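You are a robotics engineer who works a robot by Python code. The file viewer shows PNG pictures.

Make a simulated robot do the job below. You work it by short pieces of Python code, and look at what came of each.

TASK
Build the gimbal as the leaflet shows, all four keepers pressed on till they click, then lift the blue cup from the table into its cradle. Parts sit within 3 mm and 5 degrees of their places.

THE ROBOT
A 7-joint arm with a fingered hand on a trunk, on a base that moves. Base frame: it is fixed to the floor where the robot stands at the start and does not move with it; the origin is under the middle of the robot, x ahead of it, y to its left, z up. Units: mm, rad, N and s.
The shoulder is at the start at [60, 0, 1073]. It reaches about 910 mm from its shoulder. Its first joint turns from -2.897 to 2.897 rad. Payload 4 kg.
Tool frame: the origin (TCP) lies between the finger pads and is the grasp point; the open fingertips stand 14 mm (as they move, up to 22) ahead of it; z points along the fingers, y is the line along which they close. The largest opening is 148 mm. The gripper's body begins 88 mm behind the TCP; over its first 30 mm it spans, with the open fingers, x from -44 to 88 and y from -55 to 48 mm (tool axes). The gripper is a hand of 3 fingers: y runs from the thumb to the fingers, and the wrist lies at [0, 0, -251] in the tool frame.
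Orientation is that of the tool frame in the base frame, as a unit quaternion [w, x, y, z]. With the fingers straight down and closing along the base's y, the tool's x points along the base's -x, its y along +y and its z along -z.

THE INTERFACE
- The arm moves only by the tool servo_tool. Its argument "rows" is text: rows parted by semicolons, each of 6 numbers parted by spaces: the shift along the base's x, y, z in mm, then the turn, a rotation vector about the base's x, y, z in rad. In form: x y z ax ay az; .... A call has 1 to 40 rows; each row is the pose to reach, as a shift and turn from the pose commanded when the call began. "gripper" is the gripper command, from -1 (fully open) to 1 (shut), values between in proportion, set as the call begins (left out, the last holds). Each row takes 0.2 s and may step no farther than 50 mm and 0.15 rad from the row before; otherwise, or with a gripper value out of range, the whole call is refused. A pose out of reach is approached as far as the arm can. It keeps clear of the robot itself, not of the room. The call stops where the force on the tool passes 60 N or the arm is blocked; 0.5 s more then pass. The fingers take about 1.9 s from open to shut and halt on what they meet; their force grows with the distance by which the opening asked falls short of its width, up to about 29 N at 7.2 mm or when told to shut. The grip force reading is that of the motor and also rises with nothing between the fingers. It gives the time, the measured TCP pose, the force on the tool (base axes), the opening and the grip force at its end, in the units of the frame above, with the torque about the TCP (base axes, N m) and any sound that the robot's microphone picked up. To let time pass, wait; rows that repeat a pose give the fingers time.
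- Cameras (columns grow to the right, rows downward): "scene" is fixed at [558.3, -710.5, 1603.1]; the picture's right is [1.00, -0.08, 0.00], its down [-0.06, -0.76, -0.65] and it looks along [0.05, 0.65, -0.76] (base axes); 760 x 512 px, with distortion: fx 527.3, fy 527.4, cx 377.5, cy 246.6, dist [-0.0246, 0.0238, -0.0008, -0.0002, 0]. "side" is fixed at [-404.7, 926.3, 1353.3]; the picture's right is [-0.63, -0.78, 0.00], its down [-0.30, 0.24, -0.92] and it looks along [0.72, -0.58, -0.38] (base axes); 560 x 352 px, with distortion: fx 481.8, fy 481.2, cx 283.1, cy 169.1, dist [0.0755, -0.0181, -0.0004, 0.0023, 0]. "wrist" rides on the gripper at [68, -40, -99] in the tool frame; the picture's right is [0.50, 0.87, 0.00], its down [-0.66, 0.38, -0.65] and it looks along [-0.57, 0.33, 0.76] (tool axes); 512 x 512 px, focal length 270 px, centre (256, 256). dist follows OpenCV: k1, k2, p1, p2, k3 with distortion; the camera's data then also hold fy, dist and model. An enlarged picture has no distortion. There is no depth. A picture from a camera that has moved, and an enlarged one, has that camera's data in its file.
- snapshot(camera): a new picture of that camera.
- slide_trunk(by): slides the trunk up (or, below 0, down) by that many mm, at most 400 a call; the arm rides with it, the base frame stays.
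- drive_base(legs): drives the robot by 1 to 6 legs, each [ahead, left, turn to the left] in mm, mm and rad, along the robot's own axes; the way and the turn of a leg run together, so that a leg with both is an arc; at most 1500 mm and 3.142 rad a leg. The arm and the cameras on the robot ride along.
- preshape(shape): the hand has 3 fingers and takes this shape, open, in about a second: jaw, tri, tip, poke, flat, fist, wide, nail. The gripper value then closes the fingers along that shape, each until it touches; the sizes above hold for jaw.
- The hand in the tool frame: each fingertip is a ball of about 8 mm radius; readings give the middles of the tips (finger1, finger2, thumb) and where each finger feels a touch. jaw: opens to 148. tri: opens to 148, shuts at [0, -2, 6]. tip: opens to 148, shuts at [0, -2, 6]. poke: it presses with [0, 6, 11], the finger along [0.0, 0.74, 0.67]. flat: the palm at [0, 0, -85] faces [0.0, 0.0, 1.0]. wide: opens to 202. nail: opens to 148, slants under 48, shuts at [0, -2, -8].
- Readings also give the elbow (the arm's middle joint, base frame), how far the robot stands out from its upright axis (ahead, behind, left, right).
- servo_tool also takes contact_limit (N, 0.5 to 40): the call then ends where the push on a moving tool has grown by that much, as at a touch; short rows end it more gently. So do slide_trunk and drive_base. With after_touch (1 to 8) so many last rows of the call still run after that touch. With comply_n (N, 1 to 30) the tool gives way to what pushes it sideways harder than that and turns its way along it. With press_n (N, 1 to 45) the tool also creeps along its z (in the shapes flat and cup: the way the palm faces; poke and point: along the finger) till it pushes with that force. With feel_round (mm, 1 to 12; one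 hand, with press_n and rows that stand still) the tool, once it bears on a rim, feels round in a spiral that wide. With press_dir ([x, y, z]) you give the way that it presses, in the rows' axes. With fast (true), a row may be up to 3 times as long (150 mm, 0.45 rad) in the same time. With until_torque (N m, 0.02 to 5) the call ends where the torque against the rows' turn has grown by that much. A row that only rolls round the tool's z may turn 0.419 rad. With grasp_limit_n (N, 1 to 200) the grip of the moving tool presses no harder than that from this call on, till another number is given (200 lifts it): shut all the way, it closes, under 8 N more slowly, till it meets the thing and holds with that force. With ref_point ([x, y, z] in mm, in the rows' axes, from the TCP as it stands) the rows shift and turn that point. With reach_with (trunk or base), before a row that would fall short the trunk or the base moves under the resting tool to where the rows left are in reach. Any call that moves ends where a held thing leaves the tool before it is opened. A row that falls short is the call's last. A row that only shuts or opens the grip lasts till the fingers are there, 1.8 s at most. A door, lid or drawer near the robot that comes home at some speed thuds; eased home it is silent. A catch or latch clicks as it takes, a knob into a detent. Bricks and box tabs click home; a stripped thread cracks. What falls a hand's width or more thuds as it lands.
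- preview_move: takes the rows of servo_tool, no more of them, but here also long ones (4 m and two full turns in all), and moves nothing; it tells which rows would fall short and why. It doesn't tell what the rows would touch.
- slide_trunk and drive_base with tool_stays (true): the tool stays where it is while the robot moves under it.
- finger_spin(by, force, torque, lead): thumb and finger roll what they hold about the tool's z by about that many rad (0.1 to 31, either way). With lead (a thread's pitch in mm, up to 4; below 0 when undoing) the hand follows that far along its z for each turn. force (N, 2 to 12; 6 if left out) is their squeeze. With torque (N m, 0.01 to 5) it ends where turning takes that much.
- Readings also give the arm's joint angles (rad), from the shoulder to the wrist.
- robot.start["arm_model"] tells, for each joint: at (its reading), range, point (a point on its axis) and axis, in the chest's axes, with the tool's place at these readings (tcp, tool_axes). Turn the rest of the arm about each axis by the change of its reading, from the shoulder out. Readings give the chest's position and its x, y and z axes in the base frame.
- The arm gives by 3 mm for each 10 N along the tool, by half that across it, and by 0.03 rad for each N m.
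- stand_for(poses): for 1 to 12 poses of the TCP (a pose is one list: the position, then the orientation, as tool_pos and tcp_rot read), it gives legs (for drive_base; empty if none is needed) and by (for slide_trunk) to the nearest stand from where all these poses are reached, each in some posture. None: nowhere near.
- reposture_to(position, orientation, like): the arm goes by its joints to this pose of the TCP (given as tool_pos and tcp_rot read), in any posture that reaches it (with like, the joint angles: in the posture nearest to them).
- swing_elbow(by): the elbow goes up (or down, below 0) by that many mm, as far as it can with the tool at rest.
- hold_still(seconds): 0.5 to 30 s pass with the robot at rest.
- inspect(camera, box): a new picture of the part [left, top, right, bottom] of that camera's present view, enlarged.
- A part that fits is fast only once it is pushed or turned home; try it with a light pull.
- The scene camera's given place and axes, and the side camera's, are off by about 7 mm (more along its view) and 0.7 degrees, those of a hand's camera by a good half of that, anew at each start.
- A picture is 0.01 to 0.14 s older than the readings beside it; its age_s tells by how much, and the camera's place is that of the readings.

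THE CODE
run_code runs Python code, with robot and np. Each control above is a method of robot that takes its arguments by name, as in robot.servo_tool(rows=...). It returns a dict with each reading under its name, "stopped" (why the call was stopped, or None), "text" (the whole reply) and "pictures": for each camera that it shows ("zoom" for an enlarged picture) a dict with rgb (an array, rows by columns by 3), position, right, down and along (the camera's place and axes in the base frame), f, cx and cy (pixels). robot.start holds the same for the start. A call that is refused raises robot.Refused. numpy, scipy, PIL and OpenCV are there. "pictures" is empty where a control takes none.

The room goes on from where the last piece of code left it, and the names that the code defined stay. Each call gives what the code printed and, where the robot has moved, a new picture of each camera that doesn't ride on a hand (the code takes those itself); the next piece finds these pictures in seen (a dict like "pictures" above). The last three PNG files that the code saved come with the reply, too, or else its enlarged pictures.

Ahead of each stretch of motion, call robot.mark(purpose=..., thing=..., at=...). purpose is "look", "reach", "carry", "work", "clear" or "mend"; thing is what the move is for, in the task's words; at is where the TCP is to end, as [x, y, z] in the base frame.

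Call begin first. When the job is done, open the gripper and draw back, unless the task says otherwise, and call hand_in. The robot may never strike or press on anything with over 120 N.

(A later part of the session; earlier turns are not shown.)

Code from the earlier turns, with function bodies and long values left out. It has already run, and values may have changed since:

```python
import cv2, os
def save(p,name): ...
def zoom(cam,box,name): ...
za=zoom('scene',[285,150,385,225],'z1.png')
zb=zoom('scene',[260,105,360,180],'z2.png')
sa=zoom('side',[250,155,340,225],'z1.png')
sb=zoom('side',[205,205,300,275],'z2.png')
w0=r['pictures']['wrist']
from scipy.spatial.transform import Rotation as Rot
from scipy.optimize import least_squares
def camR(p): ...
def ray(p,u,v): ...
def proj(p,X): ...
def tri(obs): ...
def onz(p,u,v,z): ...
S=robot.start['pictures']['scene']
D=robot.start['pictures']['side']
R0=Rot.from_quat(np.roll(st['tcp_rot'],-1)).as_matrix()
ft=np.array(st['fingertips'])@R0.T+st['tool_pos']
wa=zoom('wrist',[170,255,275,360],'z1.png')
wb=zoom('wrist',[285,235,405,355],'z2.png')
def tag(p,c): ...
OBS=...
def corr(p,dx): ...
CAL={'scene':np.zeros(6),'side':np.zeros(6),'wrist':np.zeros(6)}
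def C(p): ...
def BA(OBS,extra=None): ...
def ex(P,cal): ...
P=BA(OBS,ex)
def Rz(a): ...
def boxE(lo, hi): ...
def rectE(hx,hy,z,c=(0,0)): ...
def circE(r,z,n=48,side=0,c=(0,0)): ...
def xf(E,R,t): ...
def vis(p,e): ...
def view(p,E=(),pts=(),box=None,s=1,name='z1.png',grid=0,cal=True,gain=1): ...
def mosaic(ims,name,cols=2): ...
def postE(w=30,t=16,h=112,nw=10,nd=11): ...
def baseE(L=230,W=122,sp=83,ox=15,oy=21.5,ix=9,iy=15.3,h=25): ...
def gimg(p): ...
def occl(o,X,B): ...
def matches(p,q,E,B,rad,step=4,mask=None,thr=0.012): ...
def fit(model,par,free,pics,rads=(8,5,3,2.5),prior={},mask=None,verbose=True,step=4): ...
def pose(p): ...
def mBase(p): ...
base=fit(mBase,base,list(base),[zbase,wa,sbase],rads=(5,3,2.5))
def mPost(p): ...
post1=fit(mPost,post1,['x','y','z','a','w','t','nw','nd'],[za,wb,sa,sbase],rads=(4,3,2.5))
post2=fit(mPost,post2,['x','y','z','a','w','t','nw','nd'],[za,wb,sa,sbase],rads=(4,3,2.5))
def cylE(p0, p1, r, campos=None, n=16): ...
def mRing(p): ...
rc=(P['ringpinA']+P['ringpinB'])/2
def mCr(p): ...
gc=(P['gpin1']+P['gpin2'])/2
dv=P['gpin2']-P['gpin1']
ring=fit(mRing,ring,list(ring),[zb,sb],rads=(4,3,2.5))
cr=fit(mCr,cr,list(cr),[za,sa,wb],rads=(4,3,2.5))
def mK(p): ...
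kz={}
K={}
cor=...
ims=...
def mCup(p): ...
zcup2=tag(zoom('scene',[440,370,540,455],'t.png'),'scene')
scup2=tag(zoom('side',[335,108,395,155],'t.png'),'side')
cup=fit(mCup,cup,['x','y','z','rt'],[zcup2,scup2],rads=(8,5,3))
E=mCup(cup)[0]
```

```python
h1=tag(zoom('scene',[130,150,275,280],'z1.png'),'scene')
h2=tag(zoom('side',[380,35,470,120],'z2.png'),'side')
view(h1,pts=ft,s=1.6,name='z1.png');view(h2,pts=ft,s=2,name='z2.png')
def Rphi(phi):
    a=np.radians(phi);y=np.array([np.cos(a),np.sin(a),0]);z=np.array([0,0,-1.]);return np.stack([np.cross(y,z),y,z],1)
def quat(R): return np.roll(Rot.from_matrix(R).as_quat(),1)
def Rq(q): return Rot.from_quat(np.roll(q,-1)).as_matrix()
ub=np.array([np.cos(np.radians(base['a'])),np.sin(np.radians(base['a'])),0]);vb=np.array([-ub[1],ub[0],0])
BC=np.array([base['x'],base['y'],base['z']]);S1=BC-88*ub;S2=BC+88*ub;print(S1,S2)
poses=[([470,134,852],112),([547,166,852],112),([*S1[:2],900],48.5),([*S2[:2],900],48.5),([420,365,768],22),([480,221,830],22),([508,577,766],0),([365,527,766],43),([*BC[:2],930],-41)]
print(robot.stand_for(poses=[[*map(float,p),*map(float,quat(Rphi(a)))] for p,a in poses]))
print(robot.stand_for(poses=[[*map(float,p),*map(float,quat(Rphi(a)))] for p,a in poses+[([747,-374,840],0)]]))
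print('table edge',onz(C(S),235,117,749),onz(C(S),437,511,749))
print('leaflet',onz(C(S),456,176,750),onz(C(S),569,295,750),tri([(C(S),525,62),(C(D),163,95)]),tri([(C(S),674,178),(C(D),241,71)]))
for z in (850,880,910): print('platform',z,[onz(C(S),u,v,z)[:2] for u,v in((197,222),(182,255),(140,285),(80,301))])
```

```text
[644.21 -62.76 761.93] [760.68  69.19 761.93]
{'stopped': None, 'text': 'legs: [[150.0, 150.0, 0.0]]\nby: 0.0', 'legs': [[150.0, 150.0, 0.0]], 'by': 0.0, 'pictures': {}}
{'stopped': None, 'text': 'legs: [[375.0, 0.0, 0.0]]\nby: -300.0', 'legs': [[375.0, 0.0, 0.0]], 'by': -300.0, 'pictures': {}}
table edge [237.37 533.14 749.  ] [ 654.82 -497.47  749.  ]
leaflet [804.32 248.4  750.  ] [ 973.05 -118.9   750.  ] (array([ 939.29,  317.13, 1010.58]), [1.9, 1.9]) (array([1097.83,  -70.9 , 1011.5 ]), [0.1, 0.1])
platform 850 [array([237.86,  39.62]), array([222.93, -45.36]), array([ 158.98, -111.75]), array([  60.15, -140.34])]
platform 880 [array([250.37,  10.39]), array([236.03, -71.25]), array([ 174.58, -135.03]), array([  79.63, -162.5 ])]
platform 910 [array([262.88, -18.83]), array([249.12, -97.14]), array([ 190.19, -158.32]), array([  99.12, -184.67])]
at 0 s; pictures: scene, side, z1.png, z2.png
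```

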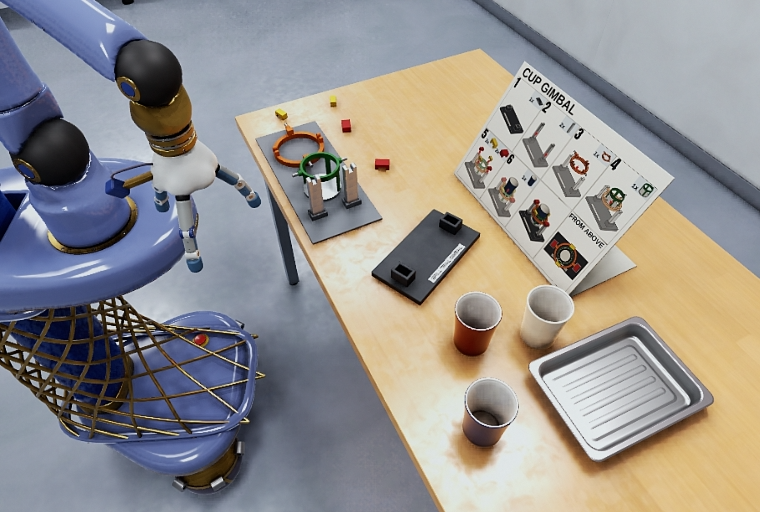

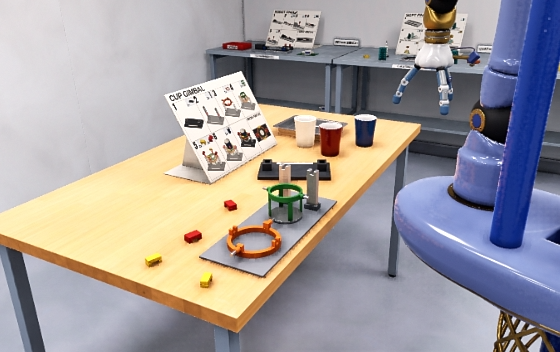

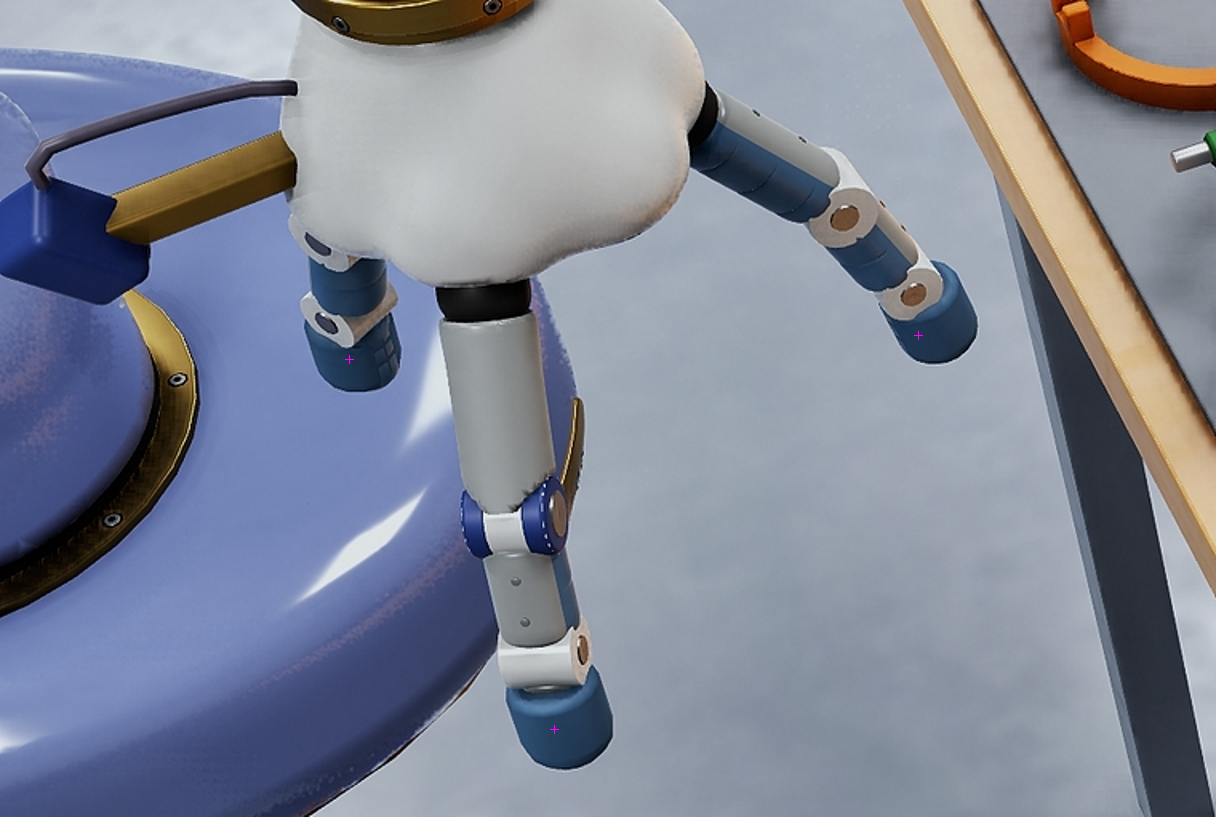

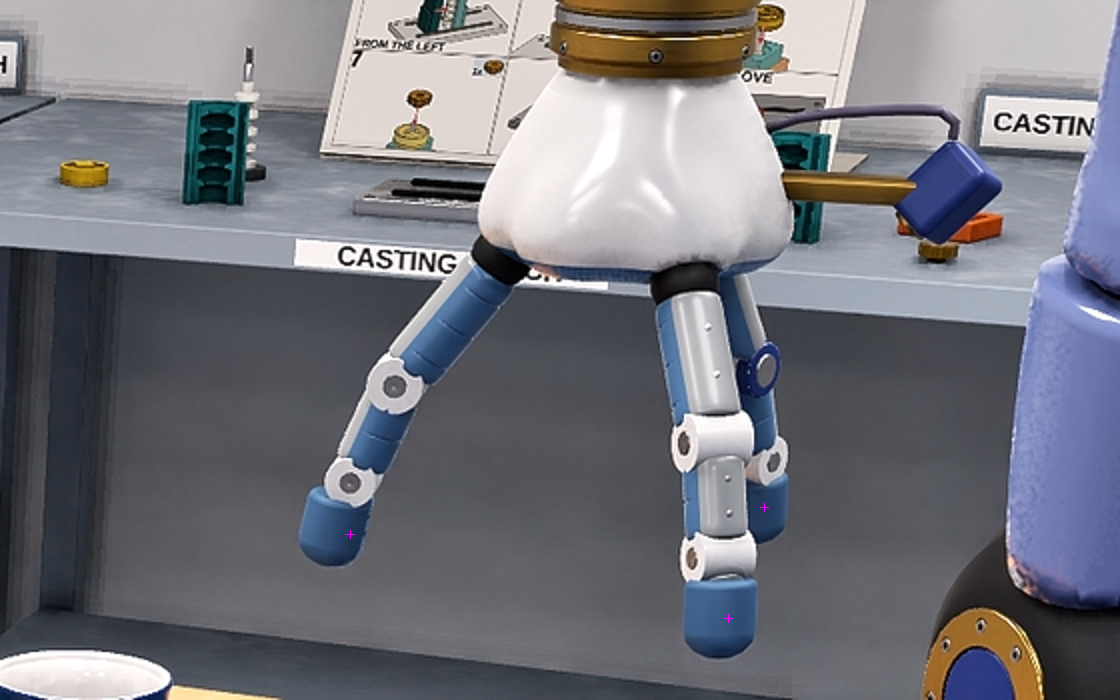

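```python
from scipy.spatial.transform import Slerp
LAST={'r':robot.start}
def show(r):
    print({k:r.get(k) for k in('t','stopped','tool_pos','contact_force','moment','finger_gap','finger_force','fingertips')},'phi %.2f'%phi_of(Rq(r['tcp_rot'])),'zaxis',Rq(r['tcp_rot'])[:,2]*57.3)
    for l in r['text'].split('\n'):
        if l.split(':')[0] not in('t','tool_pos','tcp_rot','contact_force','moment','finger_gap','finger_force','shape','fingertips','elbow','stands out','chest position','chest axes','trunk travel left (down, up)','robot x, y, heading'): print('  ',l)
def phi_of(R): return np.degrees(np.arctan2(R[1,1],R[0,1]))
def now(): r=LAST['r']; return np.array(r['tool_pos'],float),Rq(r['tcp_rot'])
def path(wps,v=42,w=0.13,blend=40,ease=True,start=None):
    p0,R0=start or now()
    Ps=[p0]+[np.array(p,float) for p,_ in wps];Rs=[R0]
    for _,R in wps: Rs.append(Rs[-1] if R is None else (Rphi(R) if np.isscalar(R) else R))
    sl=Slerp(np.arange(len(Rs)),Rot.from_matrix(np.array(Rs)))
    n=len(Ps);L=[max(np.linalg.norm(Ps[i+1]-Ps[i]),1e-6) for i in range(n-1)]
    pts=[Ps[0]];us=[0.]
    def seg(a,b,ua,ub_):
        for t in np.linspace(0,1,41)[1:]: pts.append(a+t*(b-a));us.append(ua+t*(ub_-ua))
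    for i in range(1,n-1):
        b1=min(blend,L[i-1]*.5)/L[i-1];b2=min(blend,L[i]*.5)/L[i]
        a=Ps[i]+(Ps[i-1]-Ps[i])*b1;c=Ps[i]+(Ps[i+1]-Ps[i])*b2
        seg(pts[-1],a,us[-1],i-b1)
        for t in np.linspace(0,1,21)[1:]:
            pts.append((1-t)**2*a+2*t*(1-t)*Ps[i]+t*t*c);us.append((1-t)**2*(i-b1)+2*t*(1-t)*i+t*t*(i+b2))
    seg(pts[-1],Ps[-1],us[-1],n-1)
    pts=np.array(pts);us=np.clip(us,0,n-1);rr=sl(us)
    cost=np.maximum(np.linalg.norm(np.diff(pts,axis=0),axis=1)/v,(rr[1:]*rr[:-1].inv()).magnitude()/w)+1e-9
    c=np.concatenate([[0],np.cumsum(cost)]);T=c[-1]
    N=max(1,int(np.ceil(T)))
    if ease and T>1:
        N=int(np.ceil(T+1.6));wt=np.ones(N);wt[0]=.5;wt[-1]=.3
        if N>3: wt[-2]=.65
        while T*wt.max()/wt.sum()>1: wt=np.insert(wt,1,1.)
        s=np.cumsum(wt)/wt.sum()*T
    else: s=np.arange(1,N+1)/N*T
    rows=[]
    for si in s:
        p=np.array([np.interp(si,c,pts[:,k]) for k in range(3)]);R=sl(min(np.interp(si,c,us),n-1))
        rows.append(np.concatenate([p-p0,(R*Rot.from_matrix(R0).inv()).as_rotvec()]))
    return np.array(rows)
def rs(rows): return '; '.join(' '.join('%.4f'%x for x in r) for r in rows)
def servo(rows,quiet=False,**kw):
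    r=robot.servo_tool(rows=rs(rows),**kw);LAST['r']=r
    if not quiet: show(r)
    return r
def go(wps,v=42,w=0.13,blend=40,ease=True,hold=0,**kw):
    rows=path(wps,v,w,blend,ease)
    rows=np.vstack([rows]+[rows[-1:]]*hold)
    return servo(rows,**kw)
def gv(opening): return 1-opening/74
def mark(purpose,thing,at): robot.mark(purpose=purpose,thing=thing,at=[round(float(x),1) for x in at])
def wpic(box=None):
    if box is None: p=robot.snapshot(camera='wrist')['pictures']['wrist']
    else: p=robot.inspect(camera='wrist',box=[int(round(b)) for b in box])['pictures']['zoom']
    p['tp'],p['tR']=now();return tag(p,'wrist')
def zat(cam,X,half,ref=None):
    if cam=='wrist':
        ref=ref or wpic();u,v=proj(C(ref),X)[0];u=np.clip(u,half,512-half);v=np.clip(v,half,512-half);return wpic([u-half,v-half,u+half,v+half])
    u,v=proj(C(S if cam=='scene' else D),X)[0];a=(512/760 if cam=='scene' else 352/560)
    return tag(robot.inspect(camera=cam,box=[int(round(x)) for x in(u-half,v-half*a,u+half,v+half*a)])['pictures']['zoom'],cam)
phiP=112.3
g2=np.array([post2['x'],post2['y'],0])+4.6*Rphi(phiP)[:,1]
mark('reach','post',[g2[0],g2[1],925])
r=robot.drive_base(legs=[[110,70,0]]);LAST['r']=r;print(r['text'])
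```

```text
t: 1.6
tool_pos: [430.5, -71.4, 1036.0]
tcp_rot: [0.001, 0.002, 1.0, 0.0]
contact_force: [-0.5, 1.0, 0.0]
moment: [0.01, -0.02, -0.04]
finger_gap: 148.1
finger_force: 0.0
shape: jaw
fingertips: [[70.7, 40.8, 5.4], [-70.2, 40.7, 7.1], [0.1, -82.8, 5.3]]
joint angles: [0.429, -0.119, -0.059, 2.196, -0.009, 1.065, -2.054]
elbow: [165.0, 70.4, 1411.5]
trunk travel left (down, up): [-508.0, 82.0]
robot x, y, heading: [107.1, 68.9, -0.007]
stands out: [405.0, 343.0, 328.0, 321.0]
chest position: [109.6, 70.2, 1074.3]
chest axes: [[1.0, -0.0029, -0.0003], [0.0029, 1.0, -0.0003], [0.0003, 0.0003, 1.0]]
at 2 s; pictures: scene, side
```

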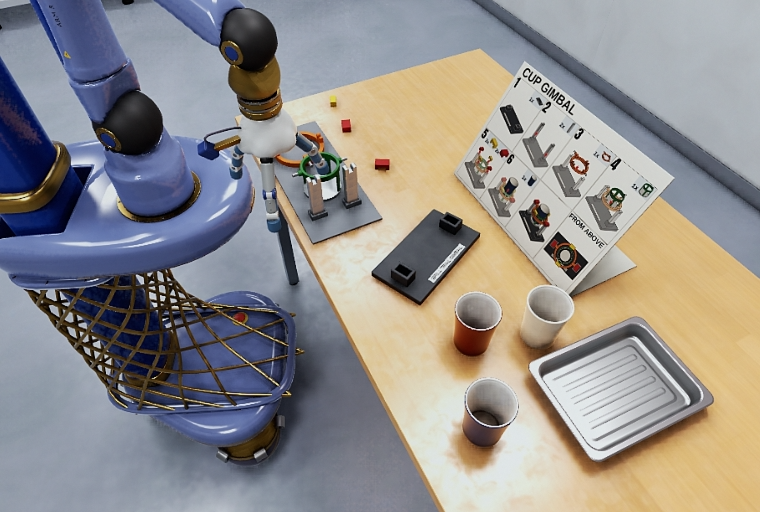

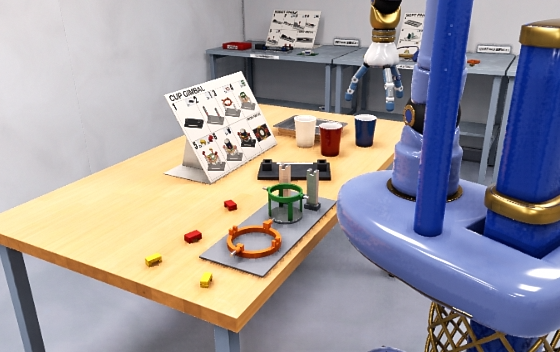

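```python
w1=wpic()
w1b=zat('wrist',BC,85,w1)
w1p=zat('wrist',[500,150,810],70,w1)
mosaic([view(w1,mBase(base)[0]+mPost(post1)[0]+mPost(post2)[0],name=None),view(w1b,mBase(base)[0],name=None,gain=1.5),view(w1p,mPost(post1)[0]+mPost(post2)[0]+mCr(cr)[0],name=None)],'z1.png',3)
r=go([([g2[0]-15,g2[1]-35,960],phiP-3),([g2[0],g2[1],905],phiP)],gripper=gv(56))
w2=wpic()
w2p=zat('wrist',[post2['x'],post2['y'],835],70,w2)
E=mBase(base)[0]+mPost(post1)[0]+mPost(post2)[0]+mCr(cr)[0]+mRing(ring)[0]
mosaic([view(w2,E,s=1.6,name=None),view(w2p,E,s=1.6,name=None)],'z2.png')
```

```text
{'t': 3.8, 'stopped': None, 'tool_pos': [543.9, 168.0, 904.2], 'contact_force': [0.8, -0.4, 0.3], 'moment': [0.04, -0.02, -0.03], 'finger_gap': 49.6, 'finger_force': 0.0, 'fingertips': [[23.6, 14.2, 4.6], [-22.7, 14.5, 4.3], [0.2, -32.5, 4.9]]} phi 112.15 zaxis [ -0.11  -0.02 -57.3 ]
   joint angles: [-0.021, 0.368, 0.276, 2.077, -0.148, 0.717, -1.567]
   joints allow a turn about the tool's z of: [5.585, -2.269]
at 4 s; pictures: scene, side, z1.png, z2.png
```

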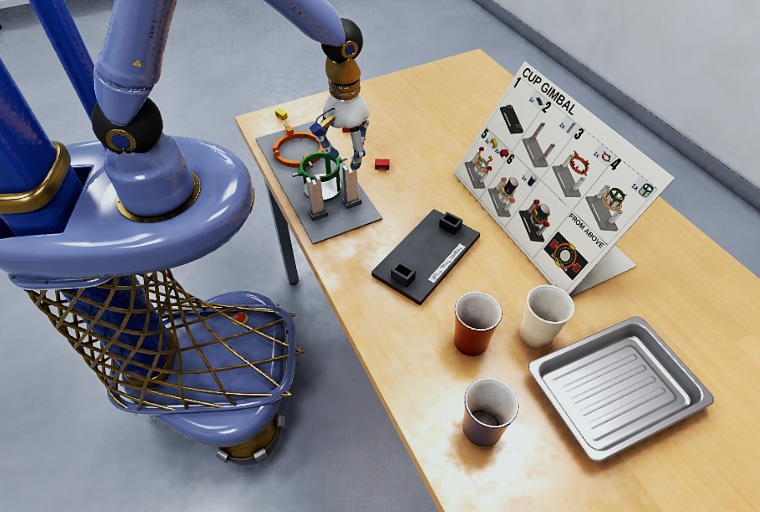

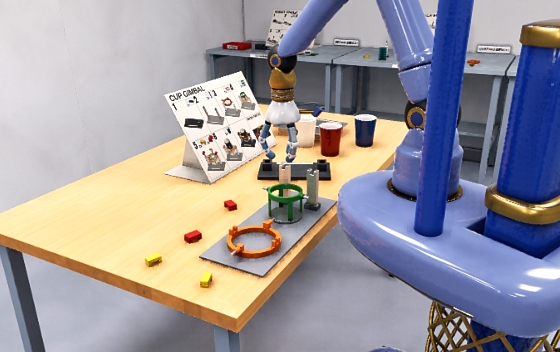

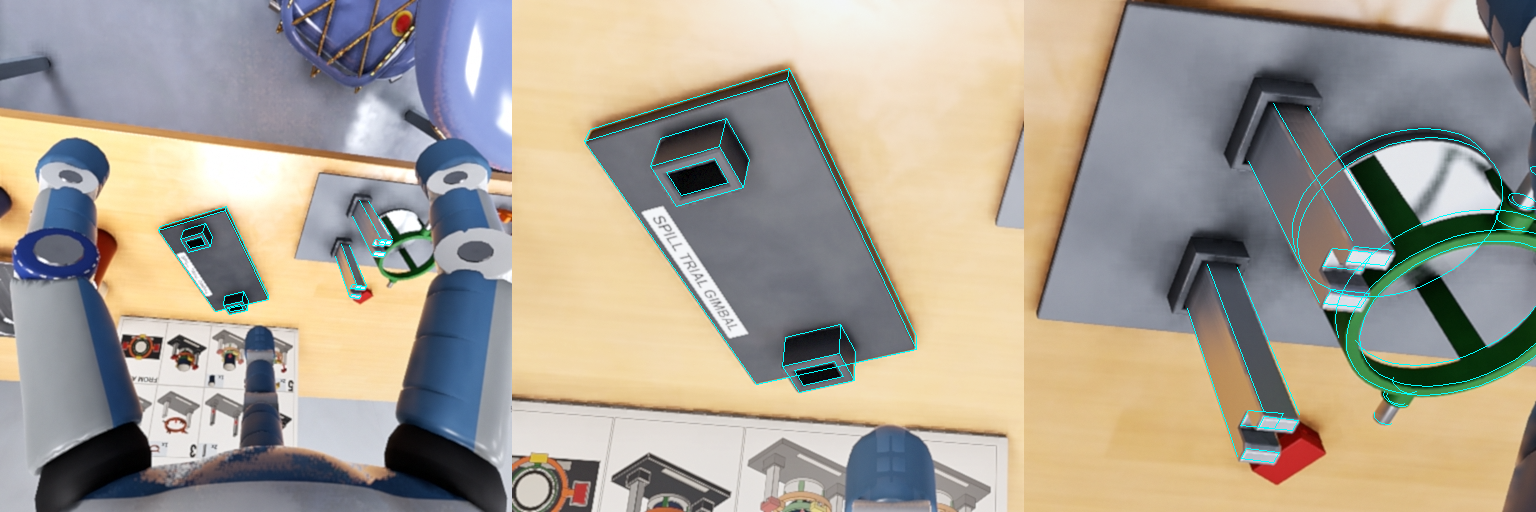

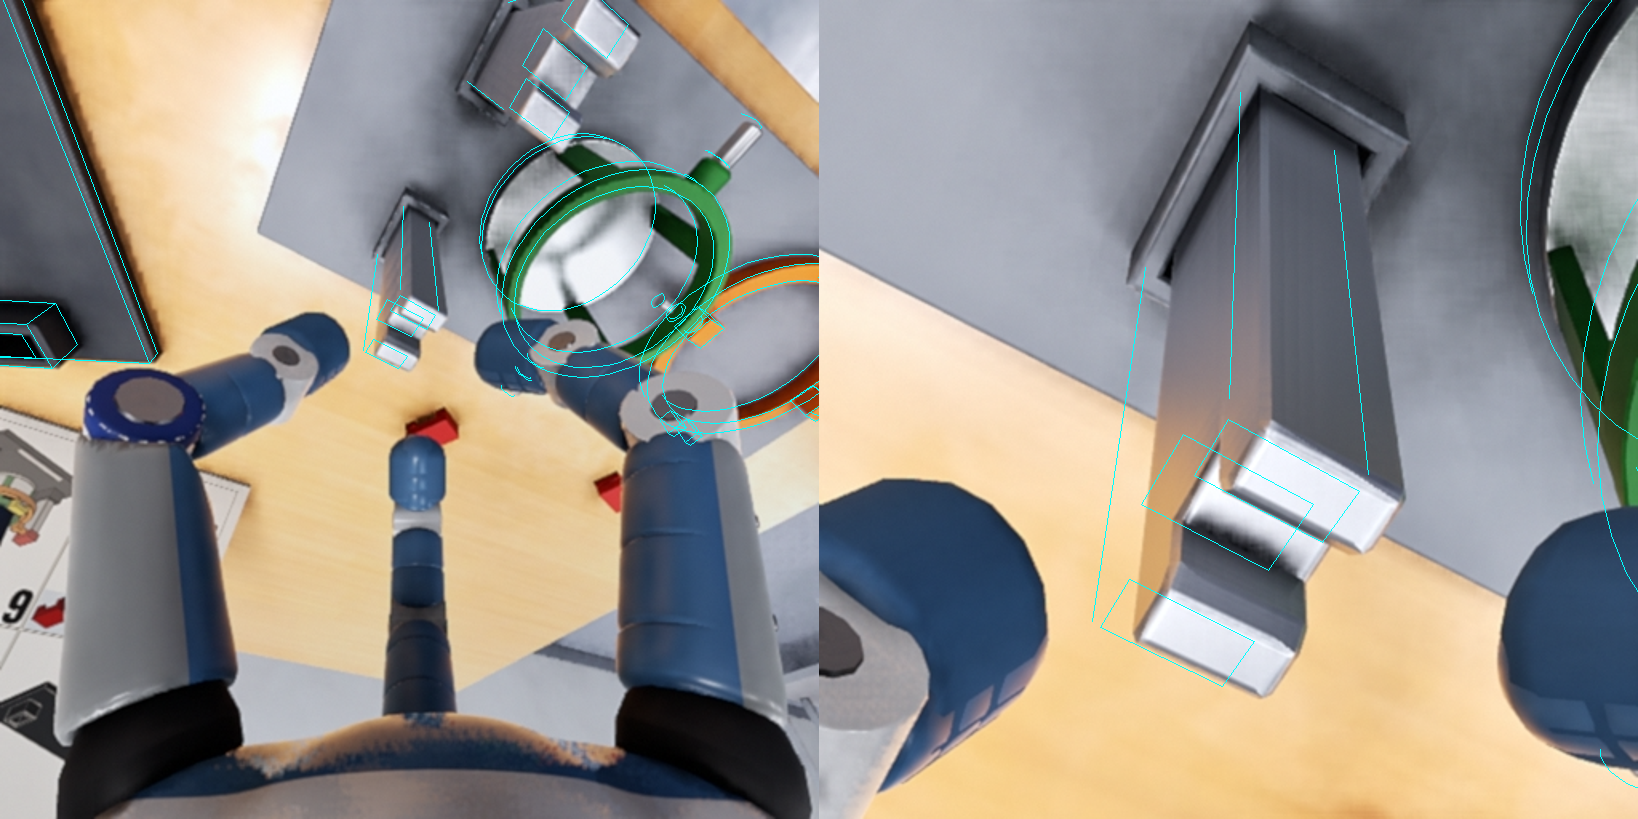

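```python
OBS['p2a']+=[(w2p,311.9,304.4)];OBS['p2b']+=[(w2p,248,400.6)]
OBS['m3']+=[(w2,161.9,144.4),(w1p,14,317)];OBS['m4']+=[(w1p,105,2)]
OBS['p1a']+=[(w2,378,17.5)];OBS['p1b']+=[(w2,342.5,70)];OBS['gpin1']+=[(w2,472,80)]
OBS['bD']+=[(w1b,276,81)];OBS['bC']+=[(w1b,75,141)];OBS['bB']+=[(w1b,245,384)];OBS['bA']+=[(w1b,403,349)]
P=BA(OBS,ex)
for k in('bA','bB','bC','bD','m1','m2','m3','m4','p1a','p1b','p2a','p2b','y1','y2','r1','bluecup'): print(k,P[k])
w2c=zat('wrist',[cr['x'],cr['y'],800],100,w2)
w2q=zat('wrist',[post1['x'],post1['y'],840],60,w2)
w2b=zat('wrist',S2+[0,0,20],60,w2)
w2k=zat('wrist',[K['r2']['x'],K['r2']['y'],760],45,w2)
mosaic([view(p,name=None) for p in(w2c,w2q,w2b,w2k)],'z1.png',2)
for p in (w0,w1,w2): print((np.array(p['position'])-p.get('tp',robot.start['tool_pos']))@p.get('tR',R0), camR(p)@p.get('tR',R0))
```

```text
gpin1 wrist [2.79 0.94]
scene [-2.24 -7.72 -6.83] [-0.25  0.85  0.27]
side [ 2.01  0.77 -4.05] [-0.02  0.45 -0.56]
wrist [-3.   -4.86 -0.82] [-0.27 -0.03  0.13]
bA [729.12 127.78 759.93]
bB [820.78  47.24 759.64]
bC [ 669.38 -124.74  759.84]
bD [577.65 -44.03 759.96]
m1 [453.73 491.75 752.01]
m2 [298.16 426.17 751.71]
m3 [611.24 114.49 751.63]
m4 [455.62  48.83 751.79]
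p1a [457.36 129.15 864.55]
p1b [475.44 136.45 864.61]
p2a [534.62 162.22 864.58]
p2b [552.97 169.81 864.38]
y1 [360.85 526.04 760.26]
y2 [503.8  578.79 761.36]
r1 [537.74 460.83 762.05]
bluecup [ 744.89 -377.05  849.01]
[ 69.2  -38.9  -98.84] [[ 0.5   0.87 -0.  ]
 [-0.66  0.38 -0.65]
 [-0.57  0.33  0.76]]
[ 68.65 -38.18 -99.24] [[ 0.5   0.87 -0.  ]
 [-0.66  0.38 -0.65]
 [-0.56  0.33  0.76]]
[ 68.03 -37.45 -96.58] [[ 0.5   0.87 -0.  ]
 [-0.65  0.38 -0.66]
 [-0.57  0.33  0.76]]
at 4 s; pictures: z1.png
```

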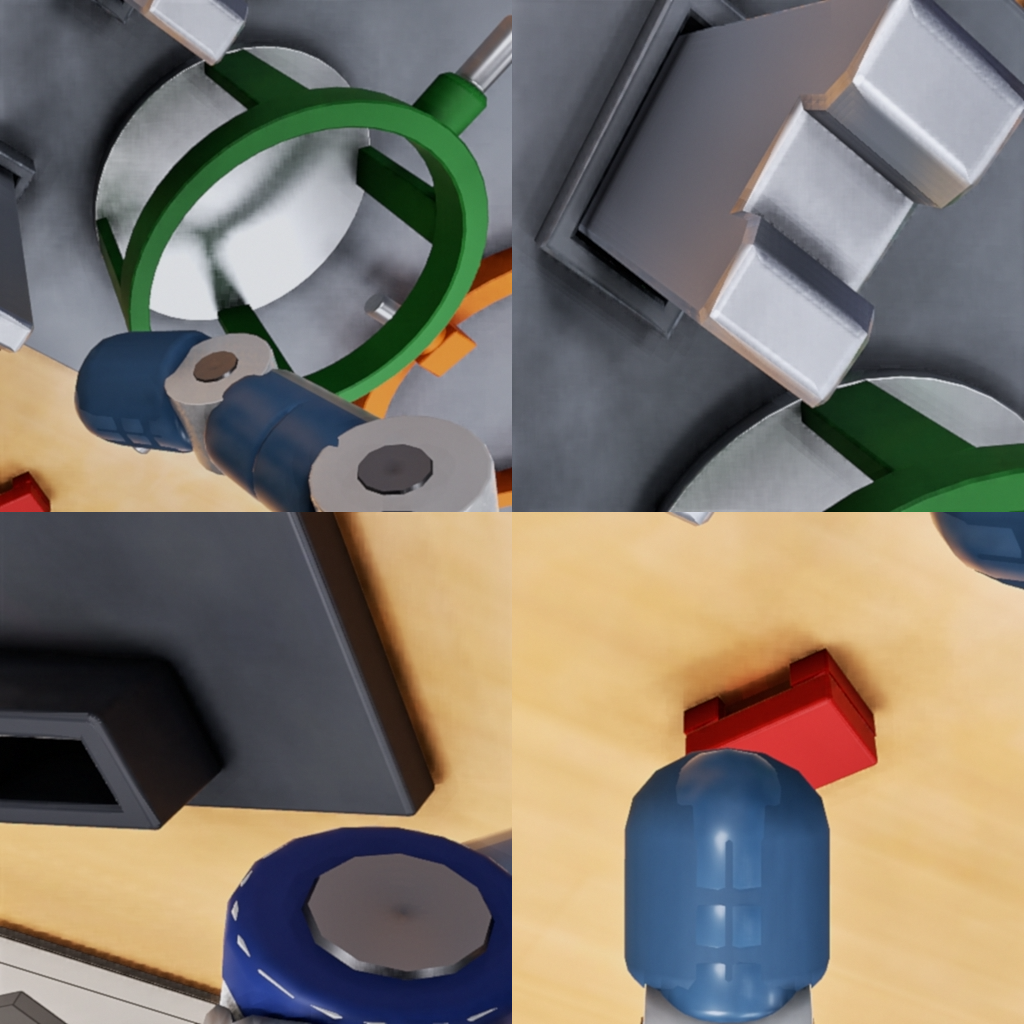

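```python
print(w2['position'],w2p['position'],w2c['position'],w2k['position'])
print(w2['along'],w2c['along'])
r=robot.hold_still(seconds=0.5);LAST['r']=r;show(r);print(r['tcp_rot'])
w2n=wpic();print(w2n['position'],(np.array(w2n['position'])-w2n['tp'])@w2n['tR'])
print(np.abs(np.asarray(w2n['rgb']).astype(int)-w2['rgb']).mean())
```

```text
[ 495.2  107.7 1000.9] [ 495.2  107.7 1000.9] [ 495.2  107.7 1000.9] [ 495.2  107.7 1000.9]
[ 0.4   0.52 -0.76] [ 0.4   0.52 -0.76]
{'t': 4.4, 'stopped': None, 'tool_pos': [543.9, 167.8, 904.4], 'contact_force': [-0.1, 0.4, 0.3], 'moment': [0.03, -0.01, -0.03], 'finger_gap': 55.1, 'finger_force': 0.1, 'fingertips': [[30.5, 18.4, 5.4], [-31.1, 17.8, 6.4], [-0.1, -35.5, 5.4]]} phi 112.15 zaxis [ -0.11  -0.02 -57.3 ]
   mean force: [0.08, -0.09, 0.11]
   joint angles: [-0.021, 0.367, 0.276, 2.079, -0.147, 0.716, -1.569]
[-0.001, -0.192, 0.981, 0.0]
[ 495.2  107.6 1001. ] [ 67.99 -37.36 -96.48]
13.828857421875
at 4 s; pictures: scene, side
```

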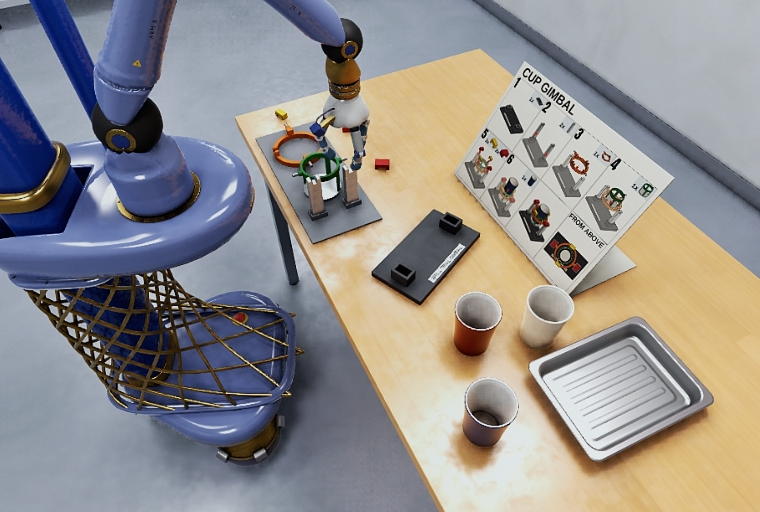

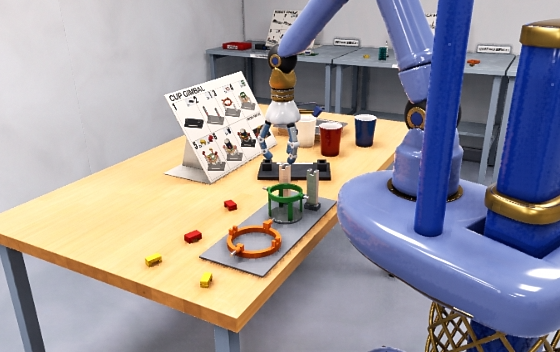

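```python
tp,tR=now()
h3=zat('scene',tp+[0,0,30],62);h4=zat('side',tp+[0,0,30],45)
w2l=wpic([20,160,240,380]);w2r=wpic([280,160,500,380])
view(h3,box=(200,60,560,440),s=2.5,name='z1.png',grid=20);view(h4,box=(160,30,400,300),s=3.5,name='z2.png',grid=20)
mosaic([view(w2l,name=None,grid=50),view(w2r,name=None,grid=50),view(w0,name=None,box=(0,130,128,290),s=3.2,grid=20),view(w0,name=None,box=(384,130,512,290),s=3.2,grid=20)],'z3.png',2)
```

```text
at 4 s; pictures: z1.png, z2.png, z3.png
```

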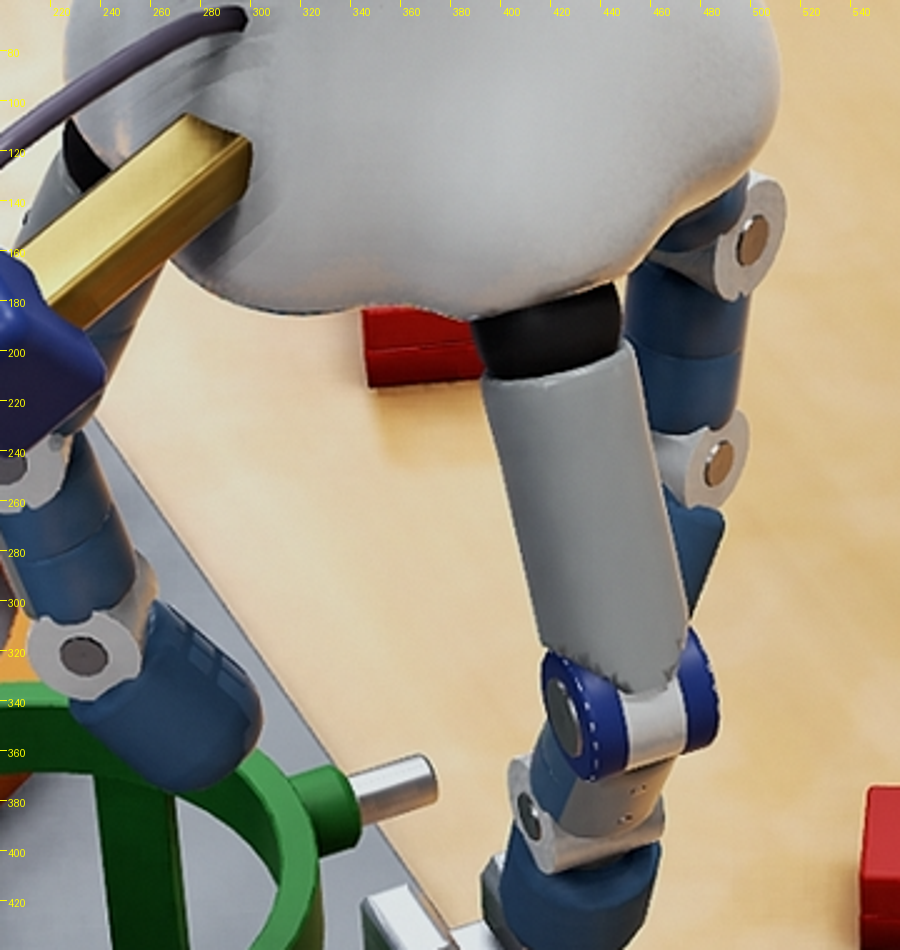

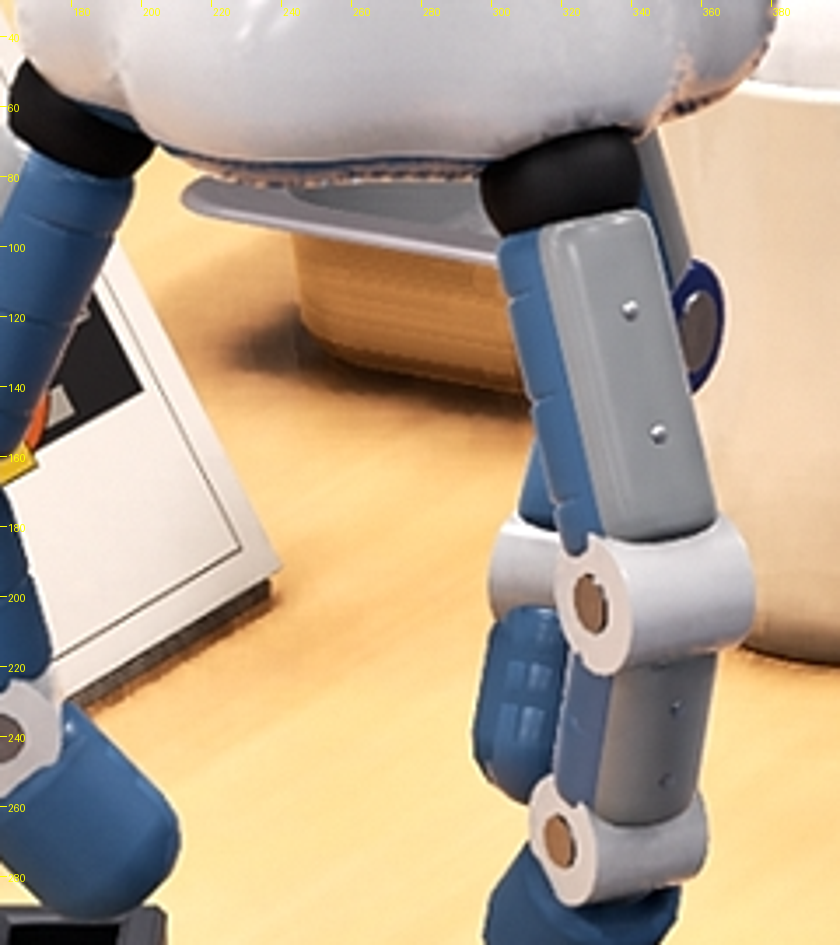

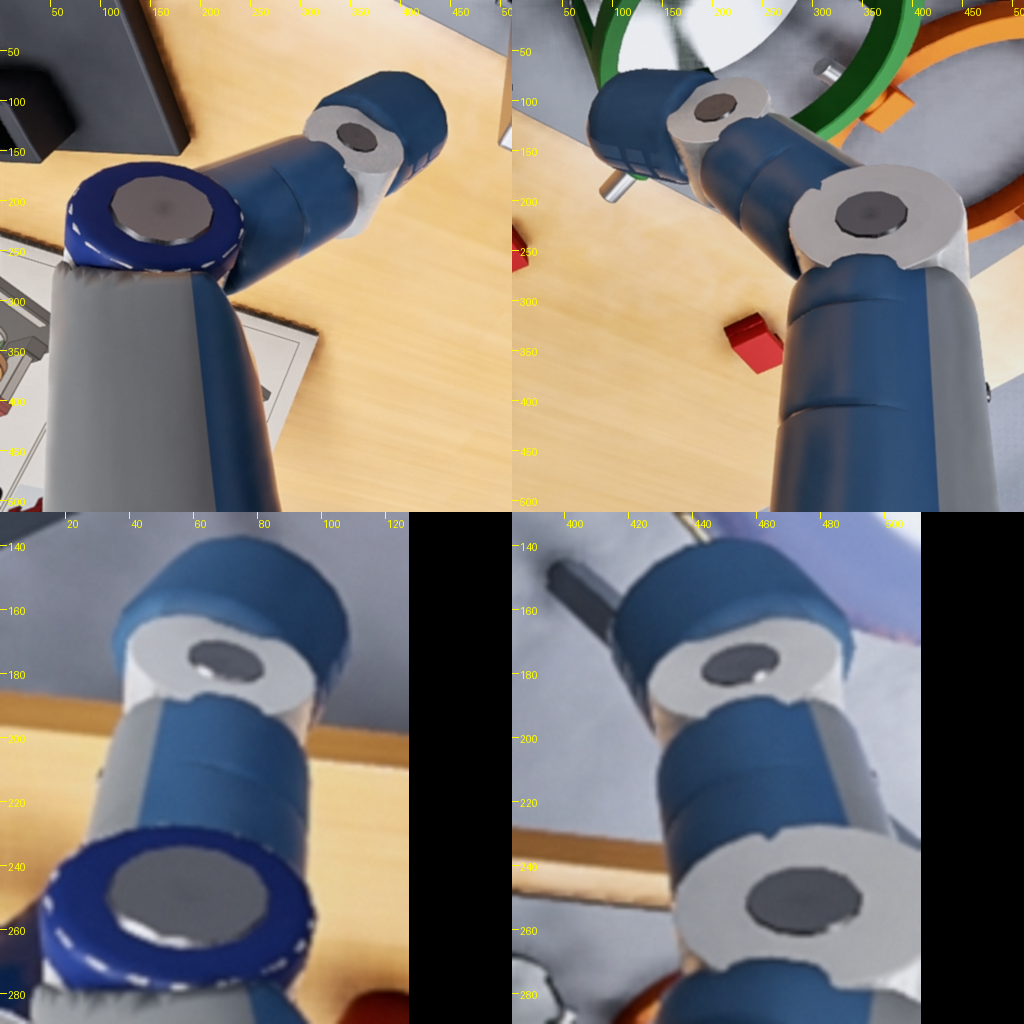

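```python
al=np.array([-0.5667,0.3272,0.756]);al/=np.linalg.norm(al);ri_=np.array([0.5,np.sqrt(.75),0]);ri_-=al*(ri_@al);ri_/=np.linalg.norm(ri_)
MR0=np.array([ri_,np.cross(al,ri_),al]);MP0=np.array([68.3,-39.4,-98.7]);print(MR0)
STOP={}
def newstop(name,tp,tR): STOP[name]=dict(tp=np.array(tp,float),tR=tR,d=np.zeros(6))
newstop('s0',robot.start['tool_pos'],R0);newstop('s1',w1['tp'],w1['tR']);newstop('s2',*now())
for p in(w0,wa,wb):p['stop']='s0'
for p in(w1,w1b,w1p):p['stop']='s1'
for p in(w2,w2p,w2c,w2q,w2b,w2k,w2n,w2l,w2r):p['stop']='s2'
CUR={'stop':'s2','key':LAST['r']['t']}
def toolpose(s,d=None):
    s=STOP[s];d=s['d'] if d is None else d
    return s['tp']+d[:3],Rot.from_rotvec(d[3:]).as_matrix()@s['tR']
def wcam(p,m,d):
    tp,tR=toolpose(p['stop'],d);q=dict(p)
    q['position']=tp+tR@(MP0+m[:3]);q['right'],q['down'],q['along']=Rot.from_rotvec(m[3:]).as_matrix()@MR0@tR.T
    return q
def C(p,cal=None,ds=None):
    cal=cal or CAL
    if p['cam']=='wrist': return wcam(p,cal['wrist'],None if ds is None else ds.get(p['stop']))
    return corr(p,cal[p['cam']])
def curstop():
    if CUR['key']!=LAST['r']['t']:
        CUR['key']=LAST['r']['t'];CUR['stop']='t%.1f'%CUR['key'];newstop(CUR['stop'],*now())
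    return CUR['stop']
def wpic(box=None):
    if box is None: p=robot.snapshot(camera='wrist')['pictures']['wrist']
    else: p=robot.inspect(camera='wrist',box=[int(round(b)) for b in box])['pictures']['zoom']
    p['tp'],p['tR']=now();p['stop']=curstop();return tag(p,'wrist')
CAL['wrist']=np.concatenate([MR0.T@CAL['wrist'][:3],CAL['wrist'][3:]])
def un(x,y,box,s): return ((x+.5)/s-.5+box[0],(y+.5)/s-.5+box[1])
FANG={'f1':30,'f2':150,'th':-90}
b3=(200,60);b4=(160,30)
FO=[('s0','f2','m',h1,un(846,217,(0,0),1.6)),('s0','f2','d',h1,un(913,294,(0,0),1.6)),('s0','f1','m',h1,un(317,246,(0,0),1.6)),('s0','f1','d',h1,un(326,323,(0,0),1.6)),('s0','th','M',h1,un(558,517,(0,0),1.6)),('s0','th','d',h1,un(583,651,(0,0),1.6)),
('s0','f2','m',h2,un(394,386,(0,0),2)),('s0','f2','d',h2,un(350,482,(0,0),2)),('s0','f1','m',h2,un(683,443,(0,0),2)),('s0','f1','d',h2,un(692,559,(0,0),2)),('s0','th','M',h2,un(765,371,(0,0),2)),('s0','th','d',h2,un(774,461,(0,0),2)),
('s0','th','M',w0,un(188,893-512,(0,130),3.2)),('s0','th','d',w0,un(226,660-512,(0,130),3.2)),('s0','f1','m',w0,un(804-512,899-512,(384,130),3.2)),('s0','f1','d',w0,un(741-512,663-512,(384,130),3.2)),
('s2','f2','m',h3,un(753,240,b3,2.5)),('s2','f2','d',h3,un(719,464,b3,2.5)),('s2','f1','d',h3,un(84,656,b3,2.5)),('s2','th','M',h3,un(563,719,b3,2.5)),('s2','th','d',h3,un(528,820,b3,2.5)),
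('s2','f1','m',h4,un(590,605,b4,3.5)),('s2','f1','d',h4,un(559,839,b4,3.5)),('s2','th','M',h4,un(700,329,b4,3.5)),
('s2','th','M',w2l,(162,207)),('s2','th','d',w2l,(357,136.5)),('s2','f1','m',w2r,(871-512,213)),('s2','f1','d',w2r,(716-512,106))]
FP=dict(s0m=[62,-35],s0d=[80,-9],s2m=[55,-33],s2d=[46,-4],w=[10,11,9])
def fpoint(fp,o,tp,tR,campos):
    s,f,j,_,_=o;a=np.radians(FANG[f]);er=np.array([np.cos(a),np.sin(a),0]);et=np.array([-er[1],er[0],0])
    r_,z_=fp[s+j.lower()];w=fp['w'][{'m':0,'M':1,'d':2}[j]];c=r_*er+[0,0,z_]
    sg=np.sign((tR.T@(campos-tp)-c)@et);return tp+tR@(c+sg*w*et)
SIG={'scene':[5,5,9,.009,.009,.009],'side':[5,5,9,.009,.009,.009],'wrist':[3,3,3,.005,.005,.005]}
def fres(fp,cal,ds,verbose=False):
    r=[]
    for o in FO:
        q=C(o[3],cal,ds);X=fpoint(fp,o,*toolpose(o[0],ds.get(o[0])),q['position']);e=proj(q,X)[0]-o[4]
        mm=np.linalg.norm(X-q['position'])/q['f'];r+=list(e/np.hypot(1.0,0.35/mm))
        if verbose: print(o[:3],o[3]['cam'],e*mm)
    # the tip's middle lies about 15 mm ahead of the last joint when open
    return r
def BA2(OBS,stops,extra):
    names=list(OBS);X0=np.array([tri([(C(p),u,v) for p,u,v in OBS[n]])[0] for n in names]);cams=list(SIG);fk=list(FP)
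    def unpack(x):
        cal={c:x[6*i:6*i+6] for i,c in enumerate(cams)};k=18;ds={}
        for s in stops: ds[s]=x[k:k+6];k+=6
        fp={}
        for n in fk: fp[n]=x[k:k+len(FP[n])];k+=len(FP[n])
        return cal,ds,fp,x[k:].reshape(-1,3)
    def res(x,verbose=False):
        cal,ds,fp,X=unpack(x);r=[];cache={}
        for n,Xn in zip(names,X):
            for p,u,v in OBS[n]:
                if id(p) not in cache: cache[id(p)]=C(p,cal,ds)
                e=proj(cache[id(p)],Xn)[0]-[u,v];r+=list(e/1.5)
                if verbose and np.abs(e).max()>2.5: print(n,p['cam'],e)
        for c in cams: r+=list(cal[c]/SIG[c])
        for s in stops: r+=list(ds[s]/[.6,.6,.6,.002,.002,.002])
        r+=fres(fp,cal,ds,verbose)+list(extra(dict(zip(names,X)),cal))
        return np.array(r)
    x0=np.concatenate([CAL[c] for c in cams]+[STOP[s]['d'] for s in stops]+[FP[n] for n in fk]+[X0.ravel()])
    s=least_squares(res,x0,loss='soft_l1',x_scale='jac',max_nfev=25);res(s.x,True)
    cal,ds,fp,X=unpack(s.x);CAL.update(cal);FP.update(fp)
    for k in stops: STOP[k]['d']=ds[k];print(k,ds[k][:3],np.degrees(ds[k][3:]))
    for c in cams: print(c,CAL[c][:3],np.degrees(CAL[c][3:]))
    print(fp);return dict(zip(names,X))
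P=BA2(OBS,['s0','s1','s2'],ex)
for k in('bA','bB','bC','bD','m1','m2','m3','m4','p1a','p1b','p2a','p2b','y1','y2','r1','bluecup'): print(k,P[k])
```

```text
[[ 0.5   0.87 -0.  ]
 [-0.65  0.38 -0.65]
 [-0.57  0.33  0.76]]
gpin1 wrist [3.11 1.18]
p1b wrist [0.37 3.51]
('s0', 'f2', 'm') scene [-0.44  0.66]
('s0', 'f2', 'd') scene [0.22 0.21]
('s0', 'f1', 'm') scene [ 0.35 -0.12]
('s0', 'f1', 'd') scene [-0.11  0.32]
('s0', 'th', 'M') scene [-0.   -0.28]
('s0', 'th', 'd') scene [ 0.14 -0.47]
('s0', 'f2', 'm') side [0.31 0.3 ]
('s0', 'f2', 'd') side [-0.09  0.08]
('s0', 'f1', 'm') side [0.11 0.32]
('s0', 'f1', 'd') side [-0.29 -0.34]
('s0', 'th', 'M') side [ 0.35 -0.29]
('s0', 'th', 'd') side [-0.36  0.16]
('s0', 'th', 'M') wrist [-0.66 -0.07]
('s0', 'th', 'd') wrist [0.17 0.05]
('s0', 'f1', 'm') wrist [ 0.06 -0.12]
('s0', 'f1', 'd') wrist [ 0.61 -0.16]
('s2', 'f2', 'm') scene [ 0.23 -0.4 ]
('s2', 'f2', 'd') scene [-0.32 -0.15]
('s2', 'f1', 'd') scene [ 0.63 -0.35]
('s2', 'th', 'M') scene [-0.22 -0.67]
('s2', 'th', 'd') scene [2.74 5.55]
('s2', 'f1', 'm') side [0.35 0.01]
('s2', 'f1', 'd') side [-0.28 -0.36]
('s2', 'th', 'M') side [-0.93  0.91]
('s2', 'th', 'M') wrist [1.03 0.04]
('s2', 'th', 'd') wrist [-5.7  -5.02]
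('s2', 'f1', 'm') wrist [ 0.93 -0.31]
('s2', 'f1', 'd') wrist [-0.75  0.4 ]
s0 [-0.03  0.05  0.15] [0.01 0.06 0.02]
s1 [-0.12  0.15  0.02] [0.01 0.02 0.04]
s2 [ 0.17 -0.19 -0.23] [-0.01 -0.08 -0.09]
scene [-0.74 -9.39 -5.72] [-0.21  0.93  0.28]
side [ 3.85 -0.26  4.93] [-0.14  0.44 -0.59]
wrist [ 3.3  -4.5   1.49] [-0.16  0.11  0.1 ]
{'s0m': array([ 66.06, -44.64]), 's0d': array([ 77.72, -13.2 ]), 's2m': array([ 59.15, -40.62]), 's2d': array([49.53, -8.3 ]), 'w': array([8.93, 9.31, 8.35])}
bA [728.34 125.03 764.12]
bB [819.68  44.83 763.97]
bC [ 668.97 -126.1   763.96]
bD [577.6  -45.7  764.06]
m1 [453.96 487.23 755.95]
m2 [299.16 422.15 755.64]
m3 [611.07 111.87 755.62]
m4 [456.17  46.69 755.7 ]
p1a [457.62 126.66 867.8 ]
p1b [475.79 134.16 867.82]
p2a [534.64 159.51 867.81]
p2b [553.01 167.06 867.63]
y1 [361.49 521.43 764.13]
y2 [503.69 573.64 765.29]
r1 [537.58 456.4  765.96]
bluecup [ 744.45 -377.16  852.88]
at 4 s; pictures: none, as the robot has not moved
```

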